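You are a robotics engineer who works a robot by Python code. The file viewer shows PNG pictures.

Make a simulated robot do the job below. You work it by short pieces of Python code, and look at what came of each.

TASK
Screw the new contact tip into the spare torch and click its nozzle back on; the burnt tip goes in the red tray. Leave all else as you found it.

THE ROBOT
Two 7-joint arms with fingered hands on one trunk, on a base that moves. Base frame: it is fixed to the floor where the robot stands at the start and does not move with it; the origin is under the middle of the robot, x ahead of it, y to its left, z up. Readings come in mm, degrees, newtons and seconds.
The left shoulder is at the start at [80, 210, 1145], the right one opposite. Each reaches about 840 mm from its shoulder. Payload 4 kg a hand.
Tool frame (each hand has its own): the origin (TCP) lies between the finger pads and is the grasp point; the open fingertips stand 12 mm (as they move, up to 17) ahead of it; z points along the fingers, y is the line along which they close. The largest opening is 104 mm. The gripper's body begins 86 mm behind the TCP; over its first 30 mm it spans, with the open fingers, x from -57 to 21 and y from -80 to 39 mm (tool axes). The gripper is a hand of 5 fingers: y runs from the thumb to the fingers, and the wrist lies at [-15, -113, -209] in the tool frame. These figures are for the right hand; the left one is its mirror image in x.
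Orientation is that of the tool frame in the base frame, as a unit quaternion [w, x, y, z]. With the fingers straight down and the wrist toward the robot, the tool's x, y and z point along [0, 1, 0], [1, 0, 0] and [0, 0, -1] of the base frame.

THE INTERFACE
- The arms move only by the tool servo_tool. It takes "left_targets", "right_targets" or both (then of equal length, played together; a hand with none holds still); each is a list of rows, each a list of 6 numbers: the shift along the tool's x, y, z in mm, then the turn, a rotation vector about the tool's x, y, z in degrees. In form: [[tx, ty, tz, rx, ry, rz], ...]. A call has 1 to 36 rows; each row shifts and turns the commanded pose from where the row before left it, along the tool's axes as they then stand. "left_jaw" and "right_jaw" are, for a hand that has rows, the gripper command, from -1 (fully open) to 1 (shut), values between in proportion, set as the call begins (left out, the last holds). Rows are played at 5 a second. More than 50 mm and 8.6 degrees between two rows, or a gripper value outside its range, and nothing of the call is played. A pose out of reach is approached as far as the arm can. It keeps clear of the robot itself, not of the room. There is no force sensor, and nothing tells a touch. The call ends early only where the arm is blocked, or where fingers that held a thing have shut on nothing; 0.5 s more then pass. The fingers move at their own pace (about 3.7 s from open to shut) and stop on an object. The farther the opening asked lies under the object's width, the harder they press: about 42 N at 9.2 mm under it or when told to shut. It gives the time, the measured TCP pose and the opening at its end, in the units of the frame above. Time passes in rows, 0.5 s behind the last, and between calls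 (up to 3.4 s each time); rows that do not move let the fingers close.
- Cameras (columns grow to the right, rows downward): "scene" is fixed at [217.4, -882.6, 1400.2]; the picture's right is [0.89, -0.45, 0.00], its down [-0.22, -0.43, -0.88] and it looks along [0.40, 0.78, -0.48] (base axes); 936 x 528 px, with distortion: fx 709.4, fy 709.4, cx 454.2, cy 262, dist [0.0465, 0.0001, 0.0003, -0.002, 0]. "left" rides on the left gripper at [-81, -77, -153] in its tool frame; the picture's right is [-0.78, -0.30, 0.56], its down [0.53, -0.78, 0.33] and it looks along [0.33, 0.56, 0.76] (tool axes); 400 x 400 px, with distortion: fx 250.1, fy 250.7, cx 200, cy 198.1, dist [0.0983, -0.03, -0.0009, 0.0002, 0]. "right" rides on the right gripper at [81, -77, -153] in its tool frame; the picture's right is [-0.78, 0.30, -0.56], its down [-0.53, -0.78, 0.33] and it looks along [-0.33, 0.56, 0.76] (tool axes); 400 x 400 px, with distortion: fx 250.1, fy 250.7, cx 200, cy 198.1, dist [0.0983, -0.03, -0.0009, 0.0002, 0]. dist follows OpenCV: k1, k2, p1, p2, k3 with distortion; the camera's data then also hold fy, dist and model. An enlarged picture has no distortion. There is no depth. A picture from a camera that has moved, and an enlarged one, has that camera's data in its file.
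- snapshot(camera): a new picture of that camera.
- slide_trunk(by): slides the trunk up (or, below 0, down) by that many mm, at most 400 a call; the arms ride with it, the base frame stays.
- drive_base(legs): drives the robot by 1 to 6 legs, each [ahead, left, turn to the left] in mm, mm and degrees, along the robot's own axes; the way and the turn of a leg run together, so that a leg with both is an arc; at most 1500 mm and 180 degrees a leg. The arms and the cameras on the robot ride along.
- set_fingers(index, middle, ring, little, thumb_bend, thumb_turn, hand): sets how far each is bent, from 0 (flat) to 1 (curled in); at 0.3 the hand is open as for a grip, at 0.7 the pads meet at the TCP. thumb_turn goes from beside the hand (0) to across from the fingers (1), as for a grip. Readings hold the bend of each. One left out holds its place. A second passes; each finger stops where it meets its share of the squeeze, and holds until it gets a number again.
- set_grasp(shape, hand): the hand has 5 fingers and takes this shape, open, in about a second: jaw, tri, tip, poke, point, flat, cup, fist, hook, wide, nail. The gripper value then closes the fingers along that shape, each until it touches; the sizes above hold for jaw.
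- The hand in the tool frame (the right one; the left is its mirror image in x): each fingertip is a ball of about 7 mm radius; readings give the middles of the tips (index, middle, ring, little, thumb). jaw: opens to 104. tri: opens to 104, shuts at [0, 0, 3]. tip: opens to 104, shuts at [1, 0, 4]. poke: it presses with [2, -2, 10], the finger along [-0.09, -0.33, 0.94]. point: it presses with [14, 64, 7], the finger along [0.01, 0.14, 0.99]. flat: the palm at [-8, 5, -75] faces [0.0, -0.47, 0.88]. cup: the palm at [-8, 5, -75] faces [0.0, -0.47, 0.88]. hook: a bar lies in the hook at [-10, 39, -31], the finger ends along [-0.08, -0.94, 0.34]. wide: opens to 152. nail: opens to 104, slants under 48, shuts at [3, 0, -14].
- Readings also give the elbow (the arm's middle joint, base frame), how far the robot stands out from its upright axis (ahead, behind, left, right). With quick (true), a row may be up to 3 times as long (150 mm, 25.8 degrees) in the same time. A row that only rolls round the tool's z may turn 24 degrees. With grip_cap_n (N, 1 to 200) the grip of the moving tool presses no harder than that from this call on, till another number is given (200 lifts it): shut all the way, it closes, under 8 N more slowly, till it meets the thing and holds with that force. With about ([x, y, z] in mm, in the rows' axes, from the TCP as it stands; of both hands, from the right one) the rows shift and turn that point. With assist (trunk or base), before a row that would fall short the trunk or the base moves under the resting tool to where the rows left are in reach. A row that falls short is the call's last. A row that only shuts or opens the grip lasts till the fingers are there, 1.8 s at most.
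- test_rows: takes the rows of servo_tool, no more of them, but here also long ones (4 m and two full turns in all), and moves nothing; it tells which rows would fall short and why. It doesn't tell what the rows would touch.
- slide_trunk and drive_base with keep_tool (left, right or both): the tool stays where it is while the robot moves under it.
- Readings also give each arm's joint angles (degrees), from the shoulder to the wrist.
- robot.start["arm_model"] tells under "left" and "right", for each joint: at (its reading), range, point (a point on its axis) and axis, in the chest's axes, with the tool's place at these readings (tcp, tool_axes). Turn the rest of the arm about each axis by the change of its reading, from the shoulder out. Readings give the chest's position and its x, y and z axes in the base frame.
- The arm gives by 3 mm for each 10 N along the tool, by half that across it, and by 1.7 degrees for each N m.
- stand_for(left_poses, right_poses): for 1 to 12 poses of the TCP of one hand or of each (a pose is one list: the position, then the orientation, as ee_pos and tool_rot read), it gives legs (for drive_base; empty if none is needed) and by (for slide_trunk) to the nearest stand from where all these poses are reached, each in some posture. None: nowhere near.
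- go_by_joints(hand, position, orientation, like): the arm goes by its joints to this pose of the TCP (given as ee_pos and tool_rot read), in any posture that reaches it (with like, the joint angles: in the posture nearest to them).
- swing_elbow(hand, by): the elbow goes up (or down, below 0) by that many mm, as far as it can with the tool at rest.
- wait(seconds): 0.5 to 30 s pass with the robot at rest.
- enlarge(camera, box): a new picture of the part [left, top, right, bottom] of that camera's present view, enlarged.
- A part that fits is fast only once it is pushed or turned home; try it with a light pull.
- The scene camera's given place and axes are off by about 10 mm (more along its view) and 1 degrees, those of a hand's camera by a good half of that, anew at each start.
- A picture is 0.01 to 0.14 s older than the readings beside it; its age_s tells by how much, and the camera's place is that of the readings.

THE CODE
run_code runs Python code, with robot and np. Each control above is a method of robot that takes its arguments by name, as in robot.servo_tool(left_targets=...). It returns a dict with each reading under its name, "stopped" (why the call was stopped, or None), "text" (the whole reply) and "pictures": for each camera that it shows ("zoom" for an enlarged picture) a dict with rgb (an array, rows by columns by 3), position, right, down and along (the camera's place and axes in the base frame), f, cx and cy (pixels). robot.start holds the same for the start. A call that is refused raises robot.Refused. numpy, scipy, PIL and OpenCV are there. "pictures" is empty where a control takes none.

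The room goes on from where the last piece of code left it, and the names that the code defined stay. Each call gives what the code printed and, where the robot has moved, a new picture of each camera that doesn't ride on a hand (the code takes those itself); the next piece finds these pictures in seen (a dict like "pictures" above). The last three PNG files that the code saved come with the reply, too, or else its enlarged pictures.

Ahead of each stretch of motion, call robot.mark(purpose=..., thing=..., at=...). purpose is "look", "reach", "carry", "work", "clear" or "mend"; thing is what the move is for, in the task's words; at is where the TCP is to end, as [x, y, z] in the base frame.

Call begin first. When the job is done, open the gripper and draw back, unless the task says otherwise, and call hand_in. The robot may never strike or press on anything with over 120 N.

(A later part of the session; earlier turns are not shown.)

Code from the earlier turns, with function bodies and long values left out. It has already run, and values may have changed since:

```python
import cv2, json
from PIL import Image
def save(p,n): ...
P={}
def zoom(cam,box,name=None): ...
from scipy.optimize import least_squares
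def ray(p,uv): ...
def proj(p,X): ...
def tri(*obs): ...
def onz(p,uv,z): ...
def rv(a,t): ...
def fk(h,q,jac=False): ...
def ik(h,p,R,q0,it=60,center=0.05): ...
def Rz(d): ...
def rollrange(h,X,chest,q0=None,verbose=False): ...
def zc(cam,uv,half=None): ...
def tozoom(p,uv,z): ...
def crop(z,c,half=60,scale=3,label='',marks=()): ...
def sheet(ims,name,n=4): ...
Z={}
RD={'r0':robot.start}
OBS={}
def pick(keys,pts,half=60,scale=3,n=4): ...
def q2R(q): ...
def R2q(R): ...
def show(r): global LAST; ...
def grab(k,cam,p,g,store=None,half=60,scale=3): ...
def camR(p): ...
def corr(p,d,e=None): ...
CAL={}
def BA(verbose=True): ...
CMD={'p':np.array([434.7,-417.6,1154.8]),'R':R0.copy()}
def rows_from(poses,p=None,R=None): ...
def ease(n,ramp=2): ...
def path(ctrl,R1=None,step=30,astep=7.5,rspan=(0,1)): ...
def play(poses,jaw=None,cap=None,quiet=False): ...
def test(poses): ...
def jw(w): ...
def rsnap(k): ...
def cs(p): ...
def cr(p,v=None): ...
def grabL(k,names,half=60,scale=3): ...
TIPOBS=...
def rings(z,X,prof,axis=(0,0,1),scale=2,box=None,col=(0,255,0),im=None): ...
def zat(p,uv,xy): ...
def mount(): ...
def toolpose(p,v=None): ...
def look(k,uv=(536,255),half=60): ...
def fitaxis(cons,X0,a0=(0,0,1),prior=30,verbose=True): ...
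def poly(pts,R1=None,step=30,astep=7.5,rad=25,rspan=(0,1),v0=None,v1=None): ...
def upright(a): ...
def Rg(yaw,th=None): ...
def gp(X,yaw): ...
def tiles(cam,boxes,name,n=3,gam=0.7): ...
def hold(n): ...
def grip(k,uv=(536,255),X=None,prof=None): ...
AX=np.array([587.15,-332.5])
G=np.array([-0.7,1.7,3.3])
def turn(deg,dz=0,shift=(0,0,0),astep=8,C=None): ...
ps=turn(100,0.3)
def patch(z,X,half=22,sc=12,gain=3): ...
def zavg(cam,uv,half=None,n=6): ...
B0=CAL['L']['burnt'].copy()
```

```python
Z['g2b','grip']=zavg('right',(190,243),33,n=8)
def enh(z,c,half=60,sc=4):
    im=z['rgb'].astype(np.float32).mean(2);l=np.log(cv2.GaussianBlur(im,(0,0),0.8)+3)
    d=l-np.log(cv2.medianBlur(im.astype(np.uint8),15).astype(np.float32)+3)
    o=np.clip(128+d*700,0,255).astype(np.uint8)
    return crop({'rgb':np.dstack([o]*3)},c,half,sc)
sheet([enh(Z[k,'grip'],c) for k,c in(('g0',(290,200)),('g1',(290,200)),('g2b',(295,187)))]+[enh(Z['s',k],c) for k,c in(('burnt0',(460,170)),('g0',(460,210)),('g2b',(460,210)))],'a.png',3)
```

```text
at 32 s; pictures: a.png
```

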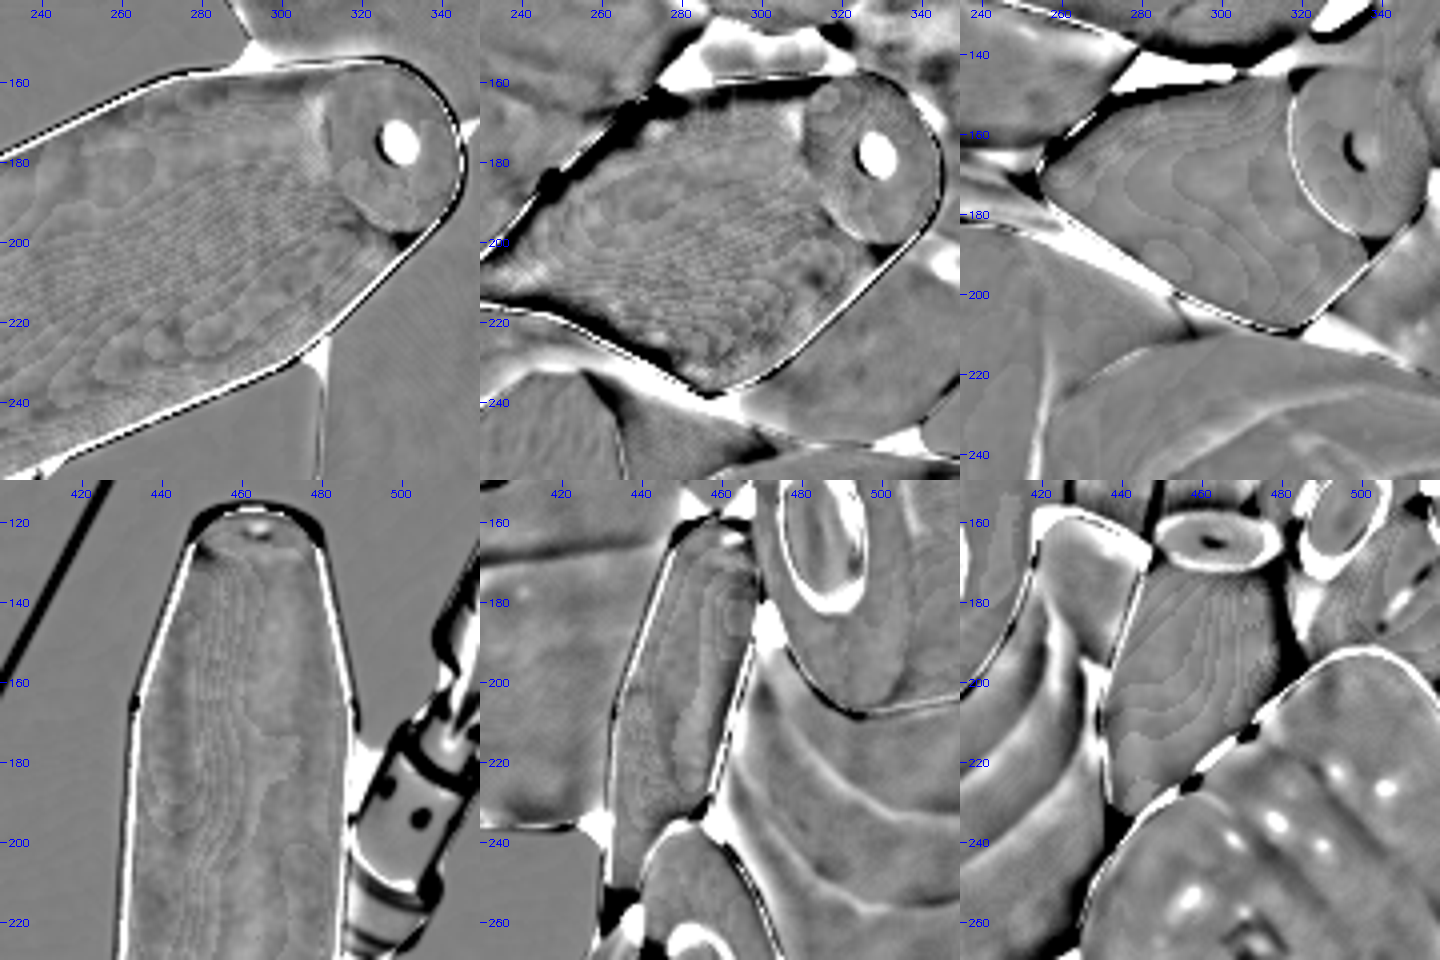

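```python
robot.mark(purpose='mend',thing='burnt tip',at=(CMD['p']+[2,-4,1]).tolist())
def tipintool(z,uv,ztop):
    "the torch axis in the tool frame, from the tip's top in a hand picture"
    t,R=toolpose(z);X=onz(cr(z),uv,ztop);zg=(t+R@G)[2]
    return R.T@(np.array([X[0],X[1],zg])-t),X
print(tipintool(Z['g1','grip'],(329,179),1060.9),tipintool(Z['g2','grip'],(334.5,164),1060.9))
cur=tipintool(Z['g2','grip'],(334.5,164),1060.9)[0]
d=CMD['R']@(np.array([0.2,2.1,3.3])-np.array([4.5,-0.4,3.3]));d[2]=1.2
r=play([(CMD['p'],CMD['R'])]*2+[(CMD['p']+d*u,CMD['R']) for u in(.5,1)],jaw=jw(18))
grip('g3');
```

```text
(array([-1.78,  1.89,  3.32]), array([ 586.04, -332.39, 1060.9 ])) (array([-0.8 ,  2.94,  3.4 ]), array([ 587.63, -332.43, 1060.9 ]))
t 33.6 stopped None pos [587.2, -338.9, 1049.5] yaw -0.1 z [0.079, 0.003, -0.997] w 17.0
 tips [[9.0, 16.1, 3.6], [-9.2, 16.4, 3.6], [-25.3, -7.0, -55.3], [-37.7, -8.2, -61.5], [-0.2, -18.2, 3.2]] bend [0.63, 0.63, 0.95, 0.96, 0.64, 1.0]
 q [64.8, 91.1, -96.8, 88.8, 69.4, -46.1, 33.9] elbow [192.3, -489.4, 1283.5] chest [2.6, -2.4, 1276.8]
 cmd [ 587.47 -336.43 1048.61] err [-0.27 -2.47  0.89] rot err [ 0.17  0.46 -0.07]
 by cam: G at [ 589.56 -338.57 1044.98] cmd G [ 589.45 -337.13 1045.47] rot [ 0.26  0.37 -0.09]
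at 34 s; pictures: scene, g3.png
```

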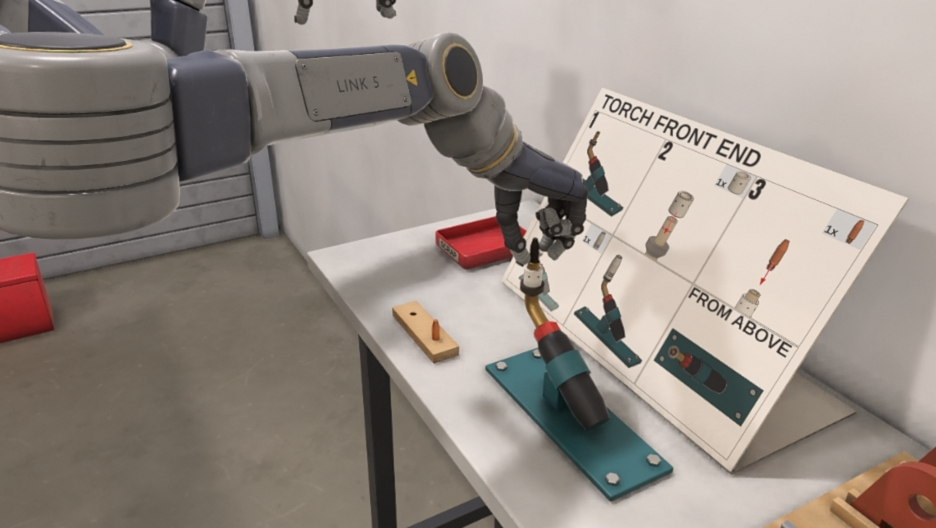

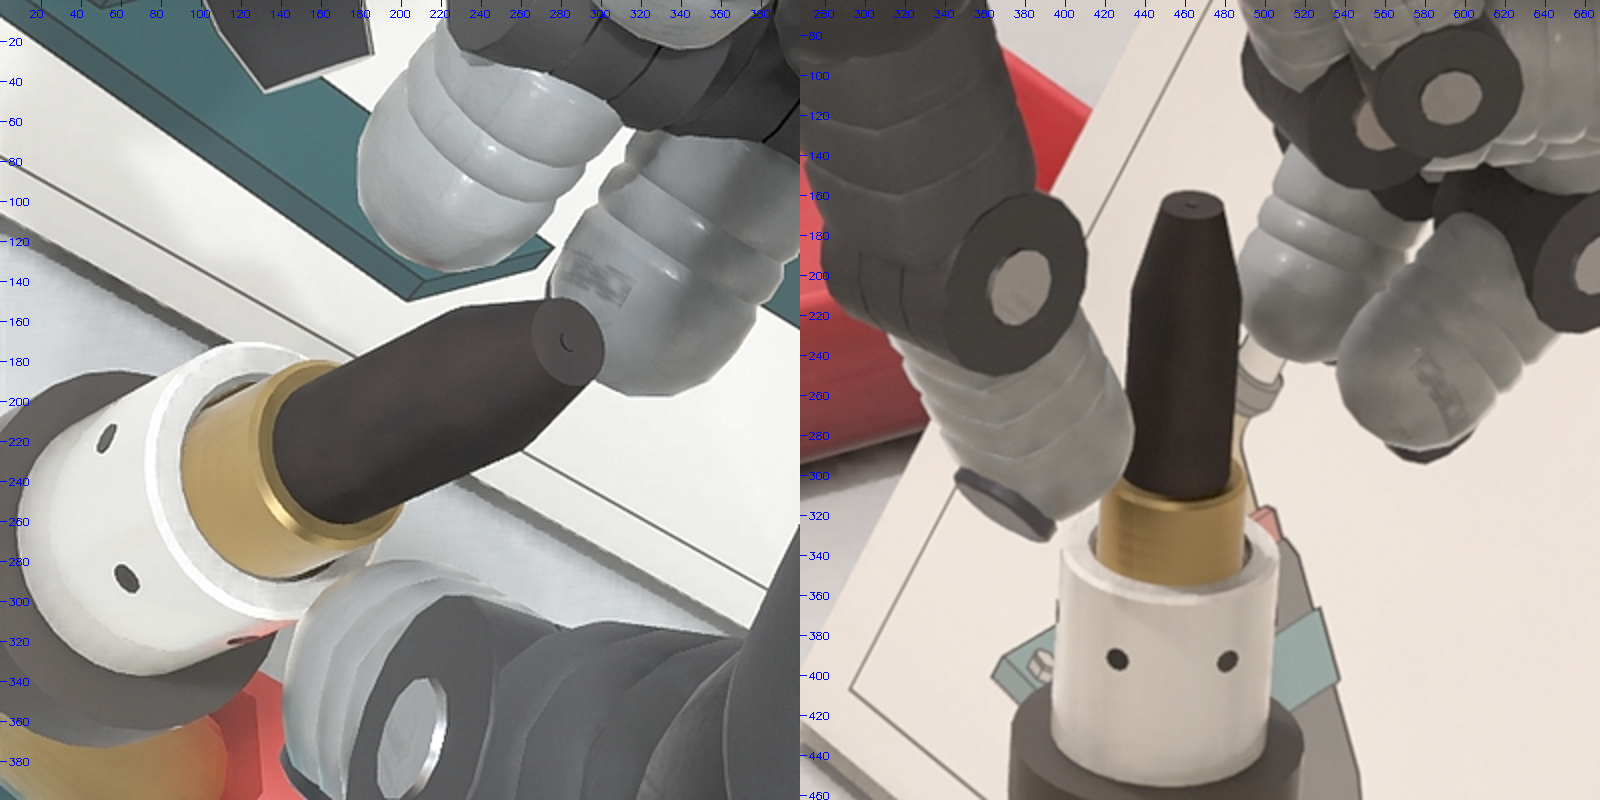

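```python
print(tipintool(Z['g3','grip'],(284,171),1060.9))
r=play(hold(1),jaw=1,cap=20)
grip('g4');
```

```text
(array([ 4.73, -0.59,  3.14]), array([ 587.27, -333.14, 1060.9 ]))
t 35.1 stopped None pos [586.3, -336.0, 1047.8] yaw -0.1 z [0.078, 0.004, -0.997] w 0.1
 tips [[8.9, 8.5, 4.8], [-7.9, 1.1, 0.7], [-25.4, -7.4, -60.3], [-35.9, -7.8, -65.8], [-1.1, -6.8, 3.5]] bend [0.67, 0.72, 0.98, 0.99, 0.7, 1.0]
 q [64.8, 91.1, -96.8, 88.9, 69.3, -46.2, 33.9] elbow [188.9, -492.6, 1282.5] chest [3.4, -1.7, 1277.3]
 cmd [ 587.47 -336.43 1048.61] err [-1.17  0.43 -0.81] rot err [ 0.25  0.54 -0.07]
 by cam: G at [ 587.71 -336.38 1044.77] cmd G [ 589.45 -337.13 1045.47] rot [ 0.21  0.48 -0.02]
at 35 s; pictures: scene, g4.png
```

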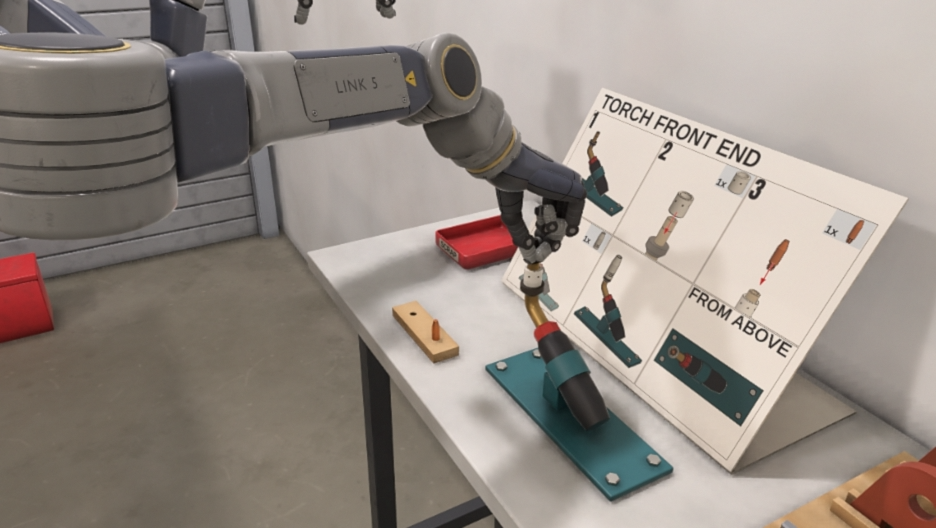

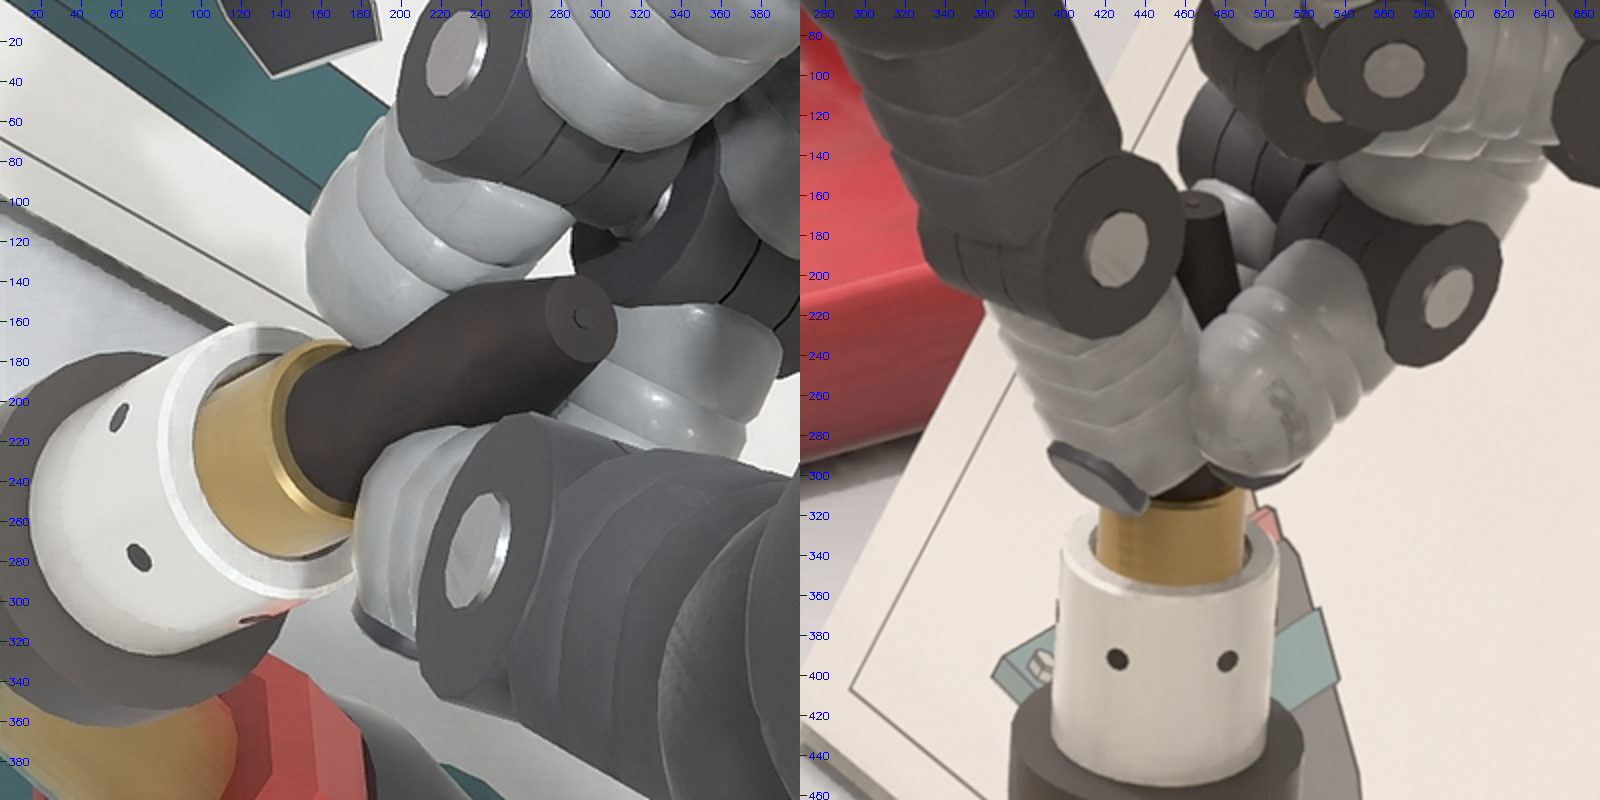

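```python
ps=turn(75,0.3)
robot.mark(purpose='work',thing='burnt tip',at=ps[-1][0].tolist())
r=play(ps)
grip('g5');
sheet([patch(Z['s',k],B0) for k in('g3','g4','g5')],'a.png',3)
```

```text
t 37.8 stopped None pos [598.9, -332.2, 1048.0] yaw 75.1 z [0.025, 0.085, -0.996] w 0.1
 tips [[8.1, 6.4, 3.9], [-9.4, 0.6, 0.7], [-24.7, -3.9, -64.7], [-37.0, -5.6, -70.9], [-0.6, 1.2, 0.5]] bend [0.7, 0.72, 1.0, 1.0, 0.71, 1.0]
 q [46.2, 82.7, -77.0, 39.0, 117.2, -87.0, -83.8] elbow [269.2, -438.0, 1233.3] chest [6.5, -1.5, 1275.9]
 cmd [ 591.03 -333.21 1048.91] err [ 7.87  1.01 -0.91] rot err [ 0.06 -0.16  0.05]
 by cam: G at [ 599.53 -329.03 1044.89] cmd G [ 592.22 -331.48 1045.77] rot [ 0.12 -0.11 -0.1 ]
at 38 s; pictures: scene, g5.png, a.png
```

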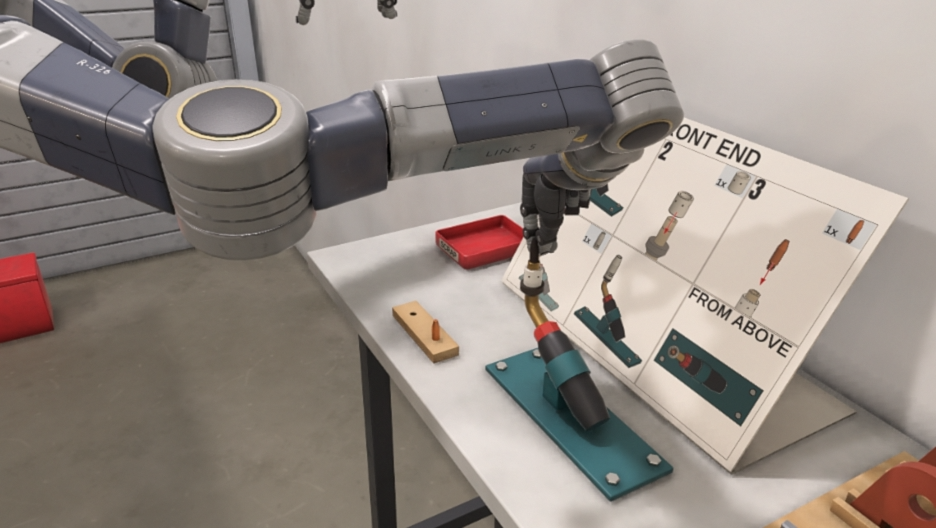

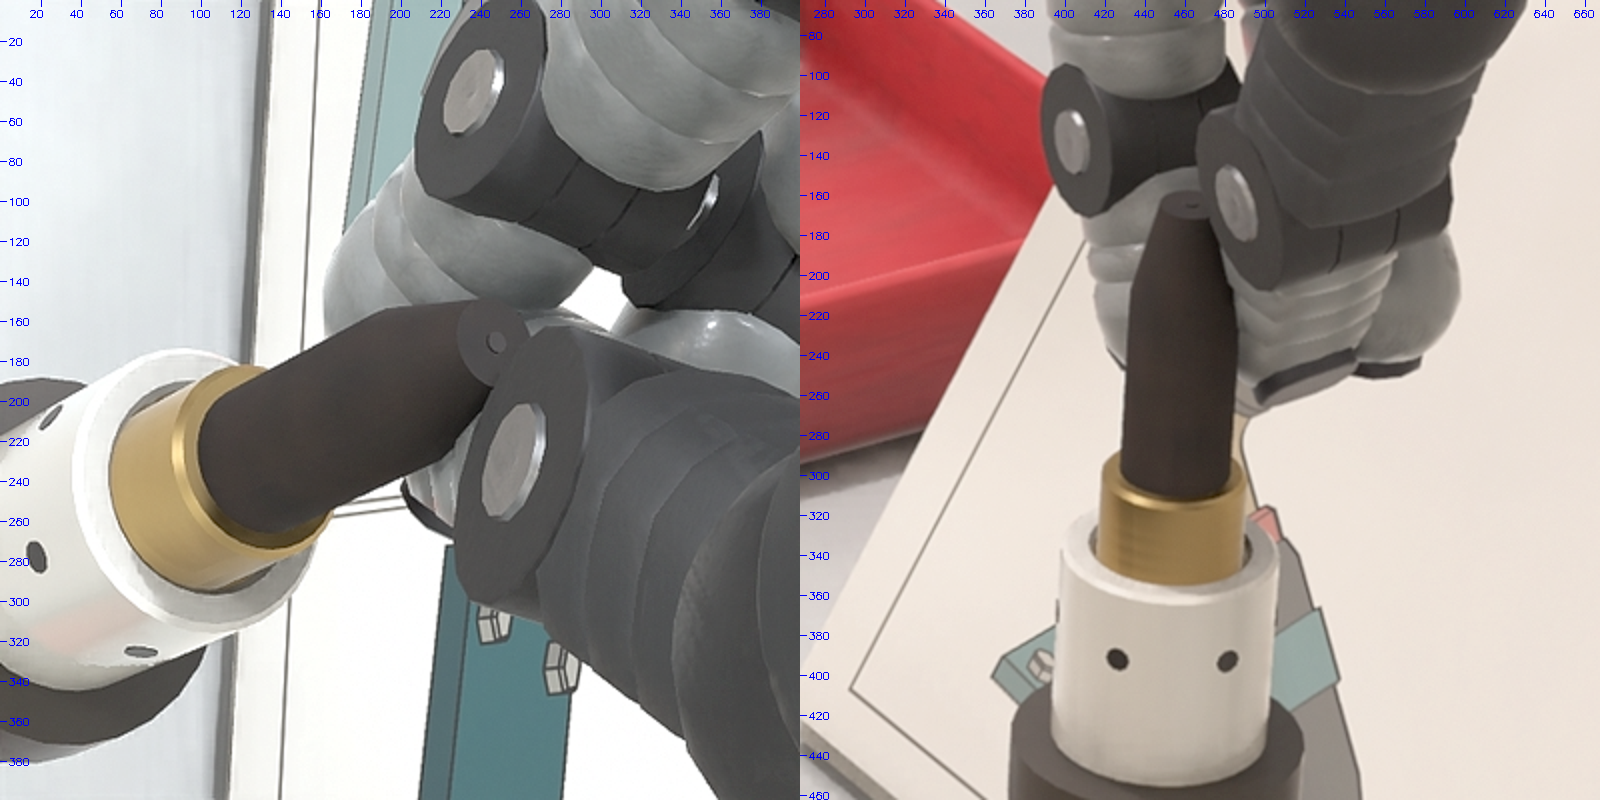

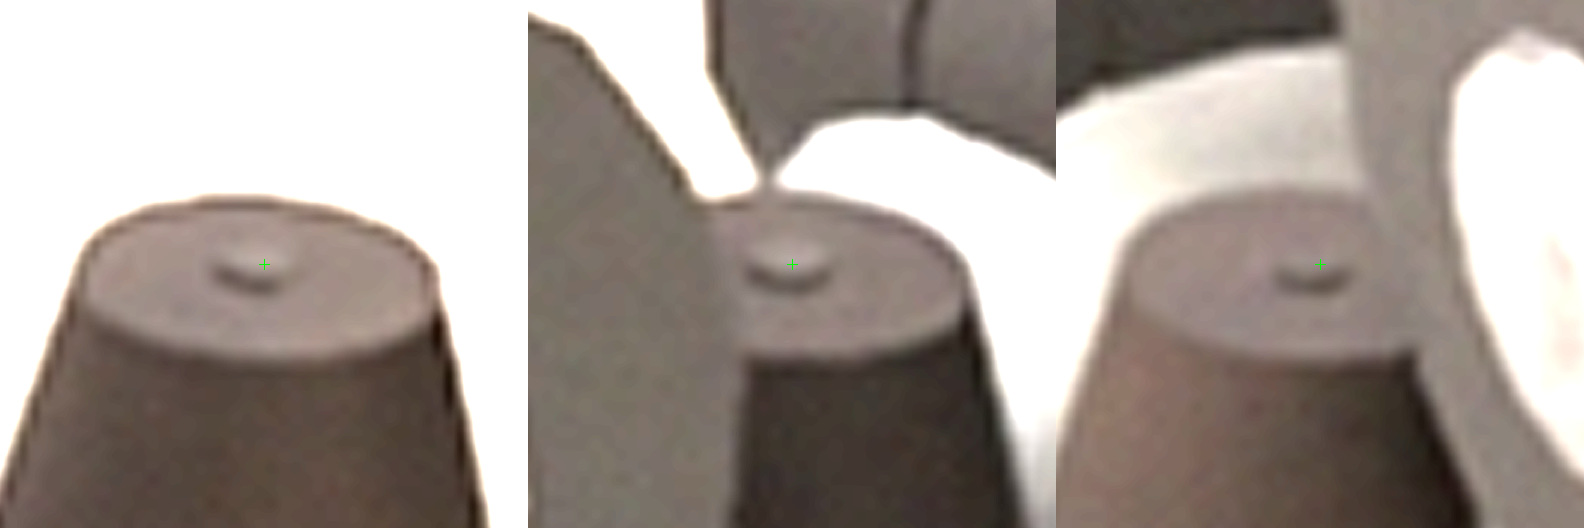

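```python
print(LAST['text'])
grip('g6');
print(robot.test_rows(right_targets=[[0,0,0,0,0,0]])['text'])
for k in ['r1','r2','r3','r4','r5','r7','r8','g0','g1','g2','g3','g4','g5']:
    rd=RD[k];t,R,_=fk('right',rd['right_joint angles']);A=np.array(rd['chest axes']).T
    print(k,np.array(rd['chest position'])+A@t,toolpose(P[k])[0],rd['right_ee_pos'],rd['chest position'],rd['chest axes'][2],rd['robot x, y, heading'],rd['left_ee_pos'])
```

```text
time: 37.8
left_ee_pos: [523.0, 31.2, 1236.2]
left_tool_rot: [-0.001, 0.707, 0.707, -0.001]
left_width: 103.7
left_shape: jaw
left_bend: [0.3, 0.3, 0.3, 0.3, 0.3, 0.97]
left_fingertips: [[-6.7, 58.3, 2.6], [11.3, 59.7, 4.1], [28.3, 59.4, -0.2], [42.7, 57.5, -19.6], [0.4, -59.5, 1.9]]
left_joint angles: [-43.9, 74.2, 22.1, 89.3, -44.6, -115.8, -5.6]
left_elbow: [278.6, 8.1, 1175.2]
right_ee_pos: [598.9, -332.2, 1048.0]
right_tool_rot: [0.007, 0.13, 0.991, 0.044]
right_width: 0.1
right_shape: tri
right_bend: [0.7, 0.72, 1.0, 1.0, 0.71, 1.0]
right_fingertips: [[8.1, 6.4, 3.9], [-9.4, 0.6, 0.7], [-24.7, -3.9, -64.7], [-37.0, -5.6, -70.9], [-0.6, 1.2, 0.5]]
right_joint angles: [46.2, 82.7, -77.0, 39.0, 117.2, -87.0, -83.8]
right_elbow: [269.2, -438.0, 1233.3]
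right joints allow a turn about the tool's z of: [90.0, -20.0]
trunk travel left (down, up): [-650.0, 190.0]
robot x, y, heading: [-1.0, -0.0, 0.1]
stands out: [662.0, 270.0, 299.0, 519.0]
chest position: [6.5, -1.5, 1275.9]
chest axes: [[1.0, 0.0005, -0.0059], [-0.0005, 1.0, 0.0015], [0.0059, -0.0015, 1.0]]
 by cam: G at [ 599.51 -329.07 1044.89] cmd G [ 592.22 -331.48 1045.77] rot [ 0.12 -0.11 -0.09]
every row is in reach
right fingertips at the last pose, as now bent (base frame): [[585.0, -325.0, 1045.0], [601.0, -335.0, 1048.0], [613.0, -349.0, 1113.0], [624.0, -354.0, 1119.0], [591.0, -332.0, 1048.0]]
r1 [ 432.78 -416.07 1156.77] [ 434.51 -416.07 1154.63] [434.2, -417.2, 1154.8] [3.1, -3.2, 1275.4] [0.0025, -0.0016, 1.0] [-1.1, -0.1, 0.1] [519.2, 30.3, 1237.5]
r2 [ 584.81 -328.83 1101.  ] [ 587.45 -329.23 1098.6 ] [586.4, -330.3, 1098.4] [3.7, -1.5, 1275.6] [0.0029, -0.0013, 1.0] [-1.1, -0.1, 0.1] [519.3, 30.2, 1237.6]
r3 [ 583.02 -333.1  1040.56] [ 585.14 -334.5  1037.78] [585.9, -335.2, 1039.8] [3.7, -1.5, 1275.5] [0.0029, -0.0013, 1.0] [-1.1, -0.1, 0.1] [519.3, 30.2, 1237.6]
r4 [ 584.42 -332.43 1040.86] [ 586.18 -333.25 1038.81] [586.5, -333.9, 1038.3] [3.8, -1.5, 1275.5] [0.003, -0.0014, 1.0] [-1.1, -0.1, 0.1] [519.4, 30.2, 1237.5]
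r5 [ 584.86 -330.9  1067.1 ] [ 584.86 -332.5  1065.1 ] [586.9, -333.8, 1064.7] [3.8, -1.4, 1275.5] [0.003, -0.0013, 1.0] [-1.1, -0.1, 0.1] [519.3, 30.4, 1237.5]
r7 [ 568.11 -286.11 1126.01] [ 571.14 -287.67 1124.43] [569.6, -287.6, 1124.1] [3.7, -1.4, 1275.1] [0.0029, -0.0013, 1.0] [-1.1, -0.1, 0.1] [519.4, 30.4, 1237.5]
r8 [ 583.71 -331.54 1081.76] [ 586.   -332.19 1079.42] [586.5, -333.1, 1080.1] [2.6, -1.5, 1274.6] [0.0031, -0.0013, 1.0] [-1.1, -0.1, 0.1] [519.1, 30.0, 1237.7]
g0 [ 586.85 -329.61 1049.29] [ 587.8  -330.09 1048.02] [587.7, -330.4, 1047.8] [4.3, -1.2, 1275.6] [0.0033, -0.0012, 1.0] [-1.1, -0.1, 0.1] [519.3, 30.2, 1237.6]
g1 [ 587.01 -329.33 1049.37] [ 588.17 -330.45 1048.21] [588.0, -330.7, 1048.0] [4.5, -1.4, 1275.5] [0.0034, -0.0014, 1.0] [-1.1, -0.1, 0.1] [519.6, 30.2, 1237.4]
g2 [ 581.29 -331.13 1047.9 ] [ 584.33 -331.65 1046.16] [584.3, -332.1, 1046.4] [2.6, -2.3, 1276.7] [0.0027, -0.0016, 1.0] [-1.1, -0.1, 0.1] [519.4, 30.5, 1237.7]
g3 [ 584.24 -336.2  1050.03] [ 587.53 -337.88 1048.12] [587.2, -338.9, 1049.5] [2.6, -2.4, 1276.8] [0.0026, -0.0017, 1.0] [-1.1, -0.1, 0.1] [519.1, 30.1, 1237.6]
g4 [ 584.67 -335.41 1050.72] [ 585.67 -335.68 1047.93] [586.3, -336.0, 1047.8] [3.4, -1.7, 1277.3] [0.002, -0.0017, 1.0] [-1.2, -0.1, 0.1] [518.8, 30.0, 1237.8]
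g5 [ 594.84 -330.66 1050.77] [ 598.32 -330.81 1048.02] [598.9, -332.2, 1048.0] [6.5, -1.5, 1275.9] [0.0059, -0.0015, 1.0] [-1.0, -0.0, 0.1] [523.0, 31.2, 1236.2]
at 38 s; pictures: scene, g6.png
```

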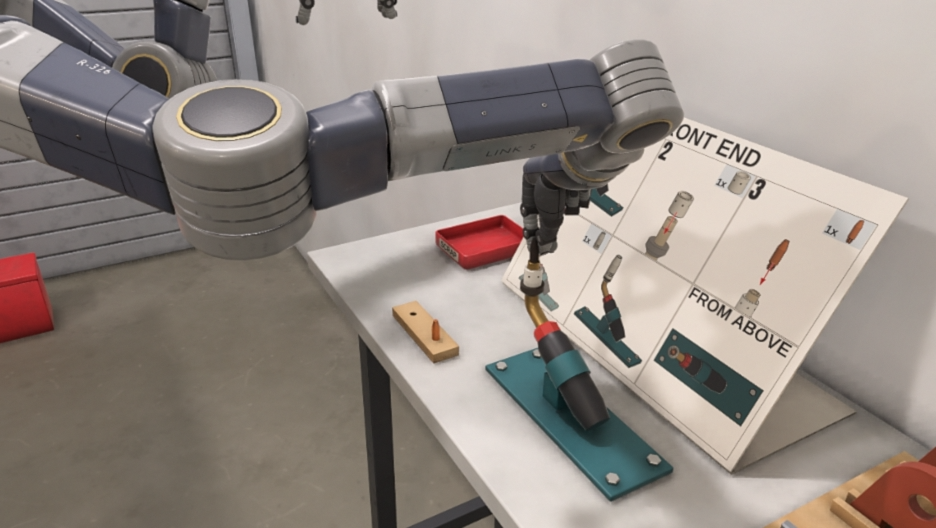

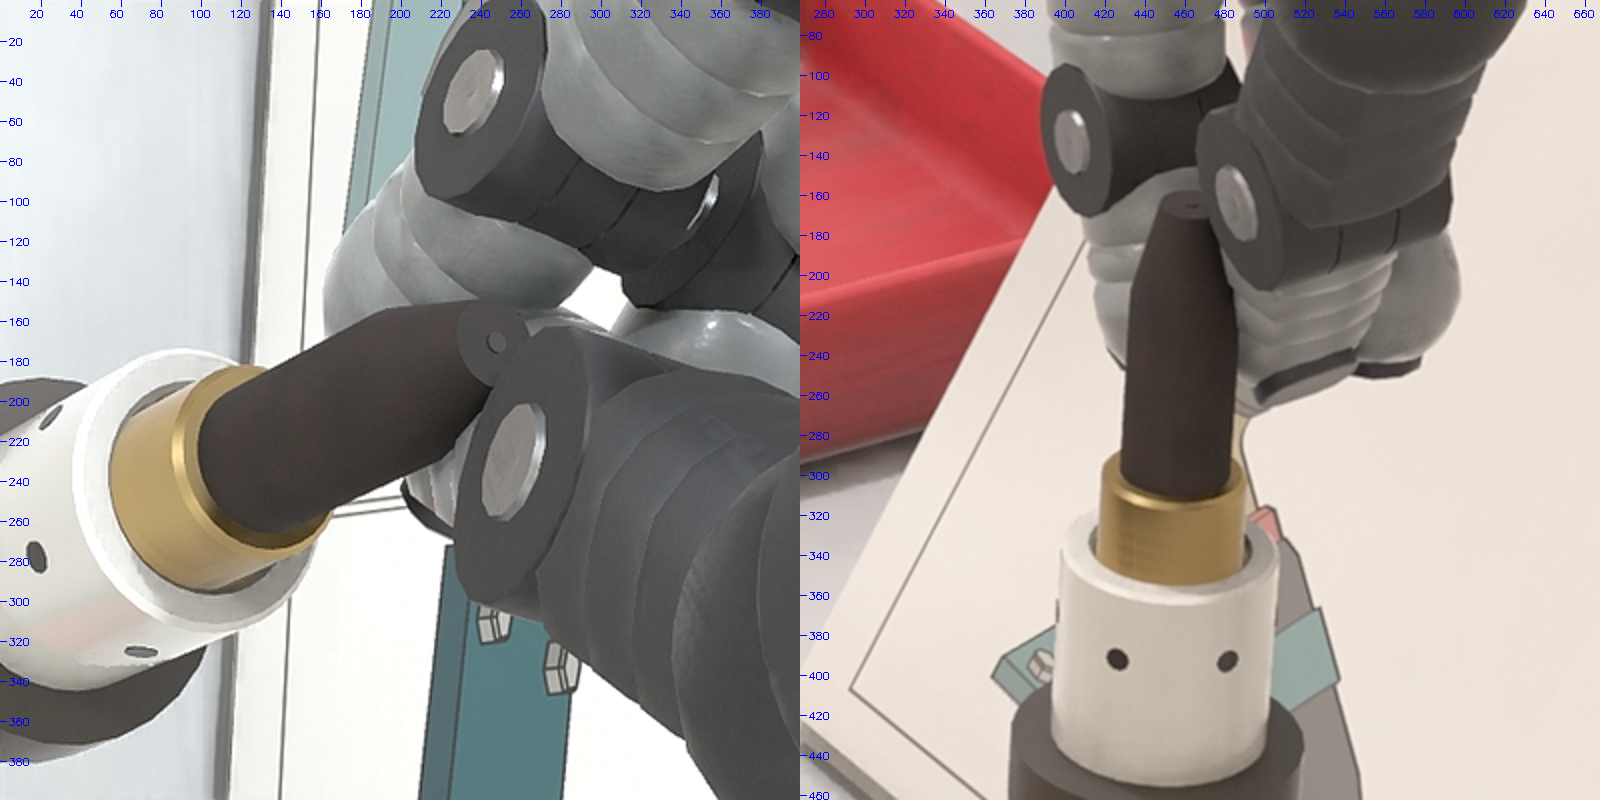

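```python
robot.mark(purpose='mend',thing='burnt tip',at=[586,-333,1048])
r=play(hold(1),jaw=jw(26))
r=robot.set_grasp(shape='tip',hand='right');show(r)
t,R=grip('g7');
Image.fromarray(P['g7']['rgb']).resize((800,800),Image.LANCZOS).save('right.png')
```

```text
t 39.1 stopped None pos [592.9, -334.8, 1047.4] yaw 75.3 z [0.021, 0.084, -0.996] w 27.3
 tips [[8.4, 20.6, 3.8], [-9.4, 20.0, 4.4], [-25.1, -7.0, -56.7], [-37.1, -8.9, -63.2], [0.4, -21.9, 2.6]] bend [0.6, 0.6, 0.95, 0.96, 0.59, 1.0]
 q [46.5, 82.5, -77.1, 39.3, 117.0, -87.3, -83.7] elbow [269.7, -438.3, 1229.9] chest [4.7, -2.7, 1276.6]
 cmd [ 591.03 -333.21 1048.91] err [ 1.87 -1.59 -1.51] rot err [-0.02  0.07  0.28]
t 40.0 stopped None pos [592.5, -335.1, 1047.7] yaw 75.3 z [0.021, 0.086, -0.996] w 102.5
 tips [[1.2, 57.0, 2.4], [-8.3, -4.2, -44.8], [-25.1, -7.0, -56.7], [-37.1, -8.9, -63.2], [0.5, -59.4, 2.4]] bend [0.31, 0.91, 0.95, 0.96, 0.3, 0.97]
 q [46.5, 82.6, -77.1, 39.2, 117.1, -87.3, -83.7] elbow [269.7, -438.3, 1229.9] chest [4.3, -1.8, 1275.1]
 by cam: G at [ 594.06 -330.36 1045.14] cmd G [ 592.22 -331.48 1045.77] rot [0.1  0.16 0.17]
at 40 s; pictures: scene, g7.png, right.png
```

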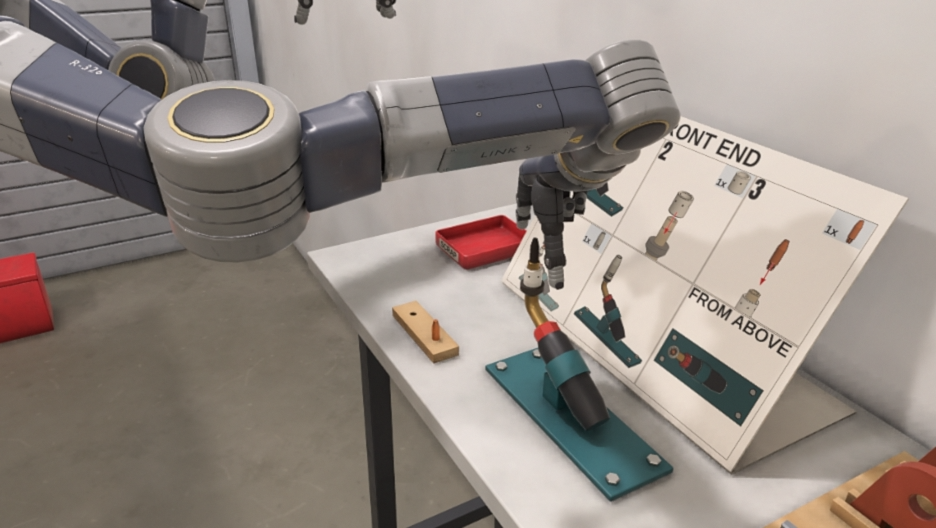

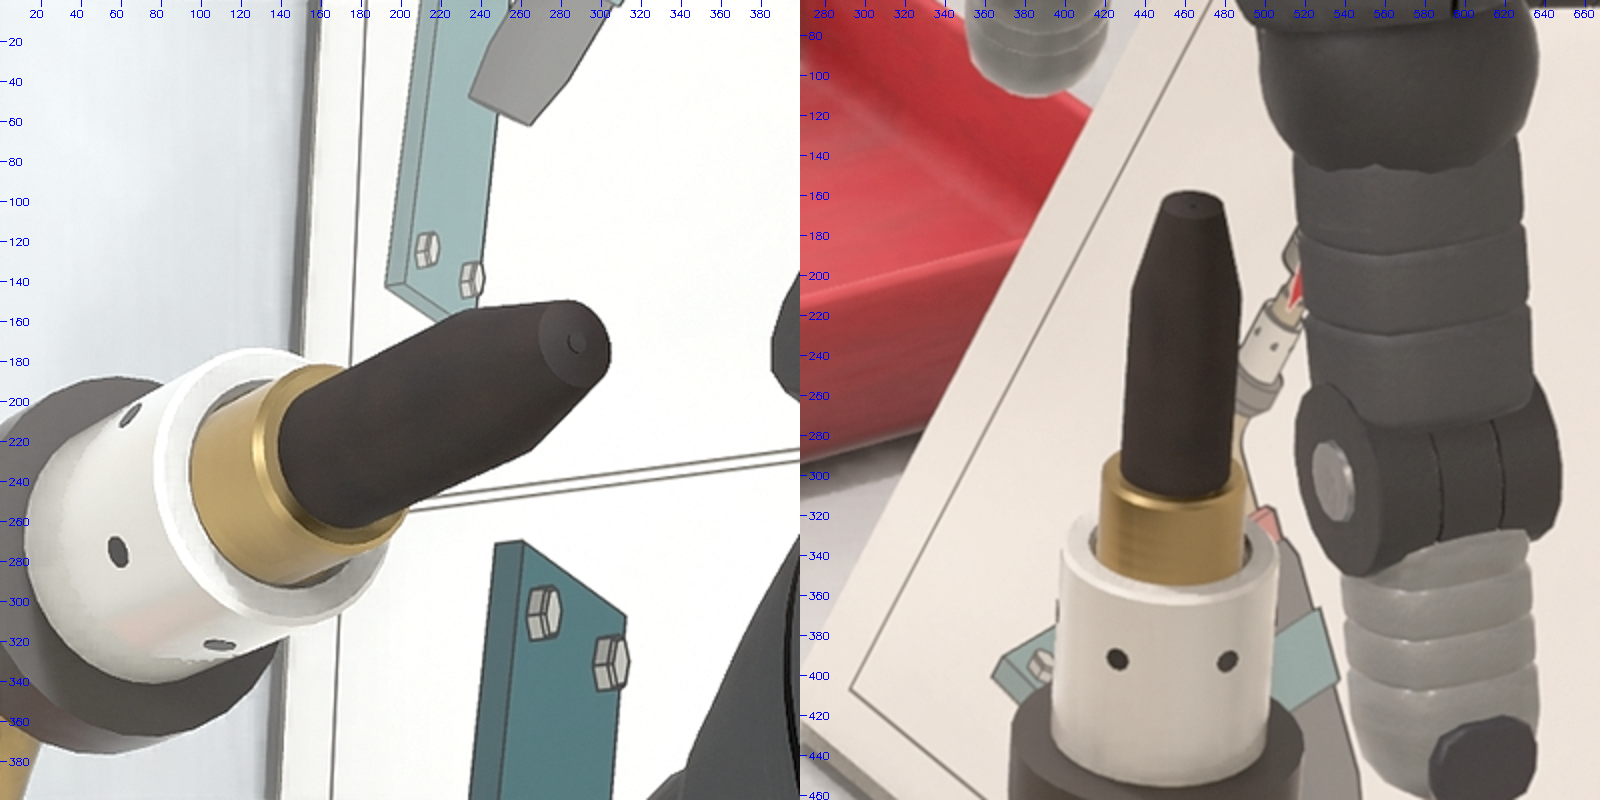

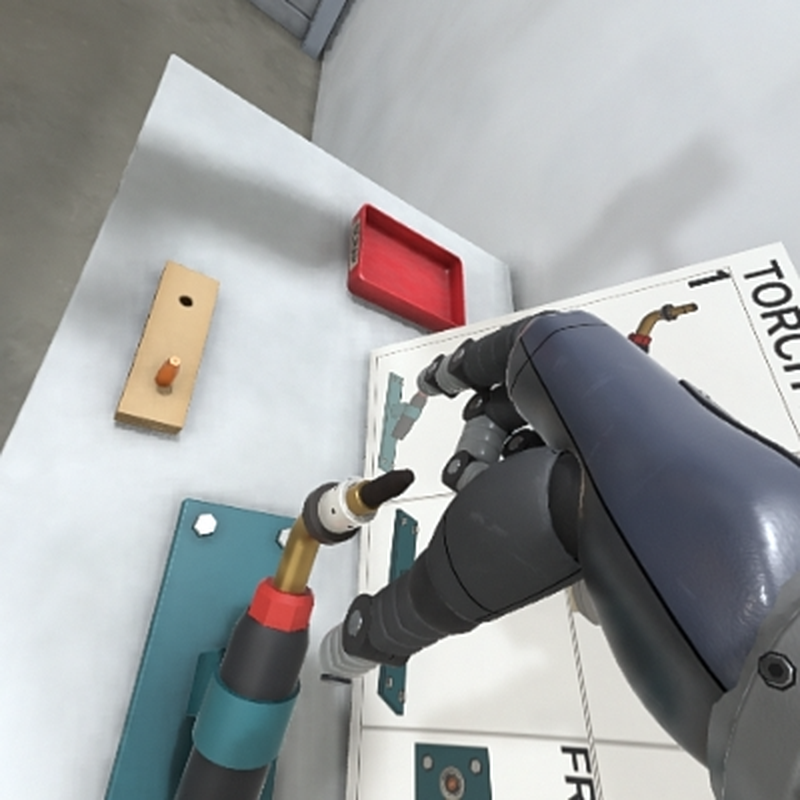

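```python
CAL['L']['hole']=onz(cs(Z['s','hole']),OBS['s','hole'],895)
ims=grabL('g7',['burnt','tip','b1','hole','c6','c5'],half=60,scale=3)
ims+=grab('g7','right',P['g7'],{'c7':(390,121)})
sheet(ims,'a.png')
```

```text
at 40 s; pictures: a.png
```

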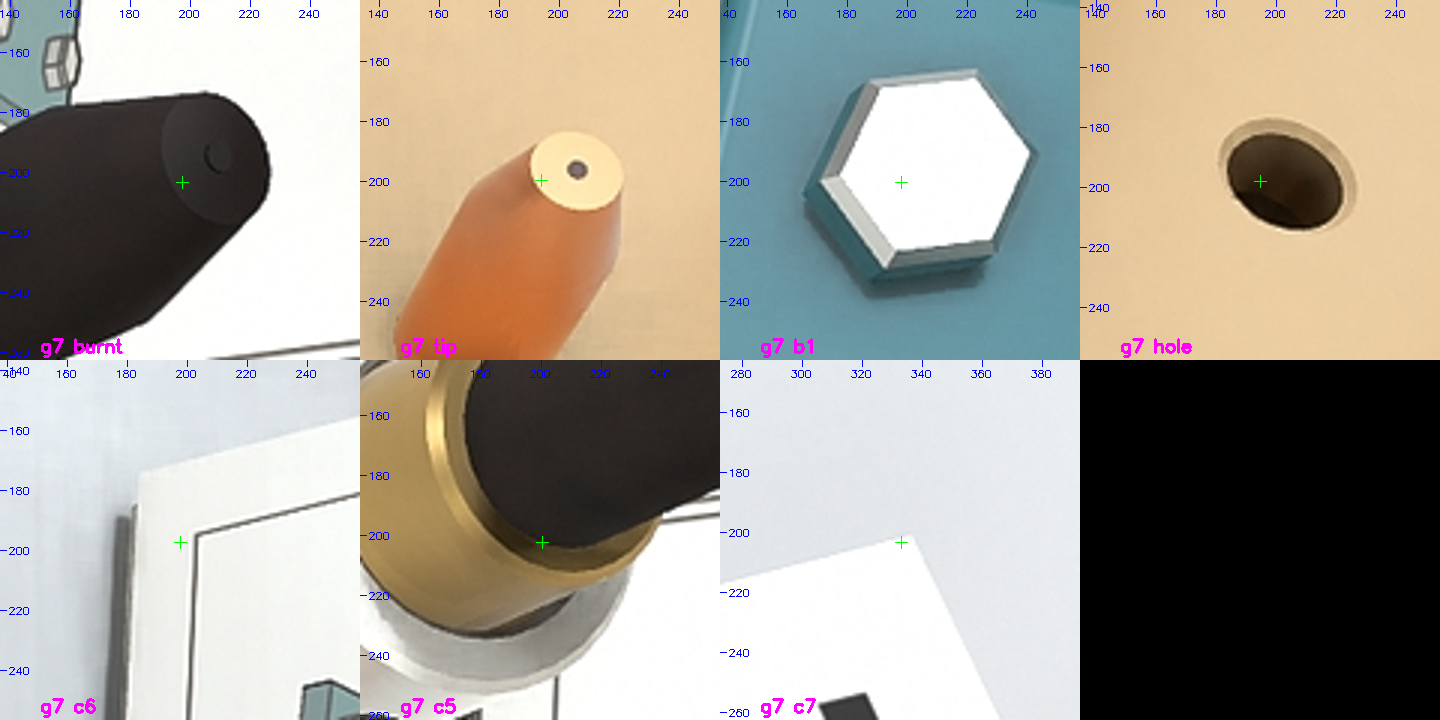

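```python
pick([('g7',n) for n in ['burnt','tip','b1','hole','c6','c5','c7']],[(217,157.5),(577,170),(934.5,164),(1287,174),(196,536),None,(912,535)])
for v,uv in(('g0',(328.5,176)),('g1',(328.3,179)),('g2',(334.5,164)),('g3',(284,171)),('g4',(290.7,159)),('g5',(247.5,171))):
    Z[v,'burnt']=Z[v,'grip'];OBS[v,'burnt']=uv
Z['s','burnt']=Z['s','g3'];OBS['s','burnt']=tuple(proj(cs(Z['s','g3']),B0)+np.array([256-264,272-264])/12)
def BA(verbose=True):
    views=sorted({k for k,n in OBS if k!='s'})
    names=sorted({n for k,n in OBS if sum(1 for kk,nn in OBS if nn==n)>1})
    x0=np.r_[CAL['s'],CAL['r'],np.zeros(6*len(views)),np.concatenate([tri(*[((cs if k[0]=='s' else cr)(Z[k]),OBS[k]) for k in OBS if k[1]==n])[0] for n in names])]
    keys=[k for k in OBS if k[1] in names]
    def un(x): return x[:6],x[6:12],{v:x[12+6*i:18+6*i] for i,v in enumerate(views)},{n:x[12+6*len(views)+3*i:][:3] for i,n in enumerate(names)}
    e0={v:np.r_[0.5*(np.array(RD[v]['right_ee_pos'])-toolpose(next(Z[k] for k in OBS if k[0]==v))[0]),0,0,0] for v in views}
    def f(x):
        ds,dr,e,L=un(x);res=[];C={}
        for k in keys:
            if k[0] not in C: C[k[0]]=corr(Z[k],ds) if k[0]=='s' else corr(Z[k],dr,e[k[0]])
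            c=dict(C[k[0]]);c.update(f=Z[k]['f'],cx=Z[k]['cx'],cy=Z[k]['cy'])
            res+=list((proj(c,L[k[1]])-OBS[k])/0.5)
        for v,z,uv,rd,i in TIPOBS:
            if v=='s': X=np.array(rd['right_ee_pos'])+q2R(rd['right_tool_rot'])@np.array(rd['right_fingertips'][i]);c=corr(z,ds)
            else: X=TP0[0]+TP0[1]@np.array(rd['right_fingertips'][i]);c=corr(z,dr)
            res+=list((proj(c,X)-uv)/(8 if v=='s' else 12))
        res+=list(ds/[10,10,15,1,1,1])+list(dr/[6,6,10,.6,.6,.6])
        for v in views: res+=list((e[v]-e0[v])/[.45,.45,.45,.08,.08,.08])
        bs=[L[b][2] for b in('b1','b2','b3','b4') if b in L]
        res+=list((np.array(bs)-np.mean(bs))/0.1)
        return np.array(res)
    TP0=toolpose(P['right0'])
    o=least_squares(f,x0);ds,dr,e,L=un(o.x);CAL.update(s=ds,r=dr,e=e,L=L)
    sd=np.sqrt(np.diag(np.linalg.inv(o.jac.T@o.jac)));_,_,_,Ls=un(sd)
    if verbose:
        print('cost',o.cost,'scene',ds,sd[:6],'\nright',dr,sd[6:12])
        for v in views: print(v,e[v],2*e0[v][:3])
        for n in names: print(n,L[n],Ls[n])
        rs=o.fun[:2*len(keys)].reshape(-1,2)*.5
        print('big',[(k,r_) for k,r_ in zip(keys,rs) if np.abs(r_).max()>1.2])
        print('tips',o.fun[2*len(keys):][:2*len(TIPOBS)])
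BA();print(mount())
for v in('g0','g1','g2','g3','g4','g5','g7'):
    z=Z[v,'burnt'];t,R=toolpose(z,v);X=CAL['L']['burnt'].copy();X[2]=(t+R@G)[2];print(v,t,R.T@(X-t),RD[v]['right_fingertips'][:2],RD[v]['right_fingertips'][4])
```

```text
cost 37.62666651911941 scene [-10.04   2.85 -13.4   -0.46   0.4    0.02] [1.36 0.73 1.47 0.05 0.11 0.07] 
right [  0.12  -3.35 -11.65  -0.24   0.1   -0.07] [0.41 0.37 0.61 0.08 0.06 0.09]
g0 [ 0.25 -0.2  -0.33  0.01 -0.04  0.01] [-0.11 -0.41 -0.2 ]
g1 [ 0.13 -0.13 -0.28  0.01 -0.03  0.01] [-0.18 -0.35 -0.19]
g2 [-0.04 -0.4   0.18 -0.02  0.   -0.01] [ 0.07 -0.45  0.26]
g3 [ 0.08  0.1   0.48  0.06 -0.    0.04] [-0.23 -1.02  1.39]
g4 [ 0.14 -1.13  0.35 -0.1  -0.   -0.06] [ 0.74 -0.31 -0.11]
g5 [ 0.34 -0.74 -0.02 -0.01 -0.   -0.01] [ 0.61 -1.29 -0.01]
g7 [-0.5  -1.33 -0.06  0.02 -0.01  0.01] [-0.39 -3.   -0.58]
r0 [-0.46 -1.03 -0.43 -0.01  0.02 -0.03] [-0.81 -2.21 -0.07]
r1 [ 0.26 -0.54  0.05  0.02 -0.08  0.09] [-0.21 -1.13  0.18]
r2 [-0.24 -0.7   0.3  -0.03  0.06 -0.1 ] [-0.96 -1.12 -0.19]
r3 [-0.19 -0.01  0.82  0.06  0.02 -0.07] [ 0.84 -0.75  2.02]
r8 [ 0.07 -0.45  0.41 -0.   -0.01  0.1 ] [ 0.48 -1.01  0.69]
b1 [ 561.01 -317.9   893.39] [0.26 0.24 0.68]
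b2 [ 613.01 -316.48  893.37] [0.28 0.25 0.69]
b3 [ 566.53 -517.59  893.46] [0.42 0.41 0.68]
b4 [ 618.71 -516.02  893.32] [0.44 0.41 0.69]
burnt [ 587.48 -332.18 1060.4 ] [0.2  0.19 0.57]
c1 [ 744.02 -413.   1005.34] [0.43 0.42 0.61]
c2 [ 813.58 -544.6  1118.98] [0.68 0.63 0.61]
c3 [ 678.38 -414.99  891.76] [0.36 0.34 0.7 ]
c4 [ 739.93 -278.88 1005.38] [0.43 0.43 0.63]
c5 [ 674.36 -280.81  891.72] [0.39 0.34 0.74]
c6 [ 670.32 -147.23  891.62] [0.59 0.53 0.79]
c7 [ 817.14 -133.1  1145.16] [1.03 1.14 0.72]
hole [ 512.98 -172.23  894.38] [0.49 0.54 0.77]
noz [ 587.42 -332.11 1065.3 ] [0.21 0.2  0.57]
tip [ 514.81 -236.24  921.41] [0.36 0.32 0.65]
big []
tips [-0.46 -0.06 -0.24  0.19 -0.08  0.11 -0.04  0.18  0.28  0.29 -0.24  0.51  0.34 -0.11  0.71  0.26  1.28 -2.07 -0.05  0.18 -0.16  0.02  0.3   0.06]
(array([  81.5 ,  -76.87, -152.83]), array([[-0.78, -0.54, -0.33],
       [ 0.3 , -0.78,  0.56],
       [-0.56,  0.33,  0.76]]), array([  82.06,  -76.79, -152.71]))
g0 [ 588.18 -330.19 1047.6 ] [-0.35  1.81  3.31] [[8.7, 19.7, 3.6], [-8.3, 20.3, 3.7]] [0.2, -20.6, 2.9]
g1 [ 588.39 -330.46 1047.85] [-0.6   1.57  3.29] [[8.2, 3.5, 3.6], [-8.9, 6.7, 3.7]] [0.7, -9.4, 1.9]
g2 [ 584.16 -332.11 1046.34] [-0.07  3.05  3.41] [[10.1, 5.6, 3.7], [-9.4, -1.6, 0.8]] [6.4, -3.6, 1.0]
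g3 [ 587.58 -337.57 1048.52] [ 5.37 -0.37  3.17] [[9.0, 16.1, 3.6], [-9.2, 16.4, 3.6]] [-0.2, -18.2, 3.2]
g4 [ 585.63 -337.15 1048.4 ] [4.97 1.59 3.3 ] [[8.9, 8.5, 4.8], [-7.9, 1.1, 0.7]] [-1.1, -6.8, 3.5]
g5 [ 598.65 -331.68 1047.98] [10.66 -3.66  2.8 ] [[8.1, 6.4, 3.9], [-9.4, 0.6, 0.7]] [-0.6, 1.2, 0.5]
g7 [ 592.38 -333.36 1048.25] [ 5.03 -0.39  3.13] [[1.2, 57.0, 2.4], [-8.3, -4.2, -44.8]] [0.5, -59.4, 2.4]
at 40 s; pictures: none, as the robot has not moved
```

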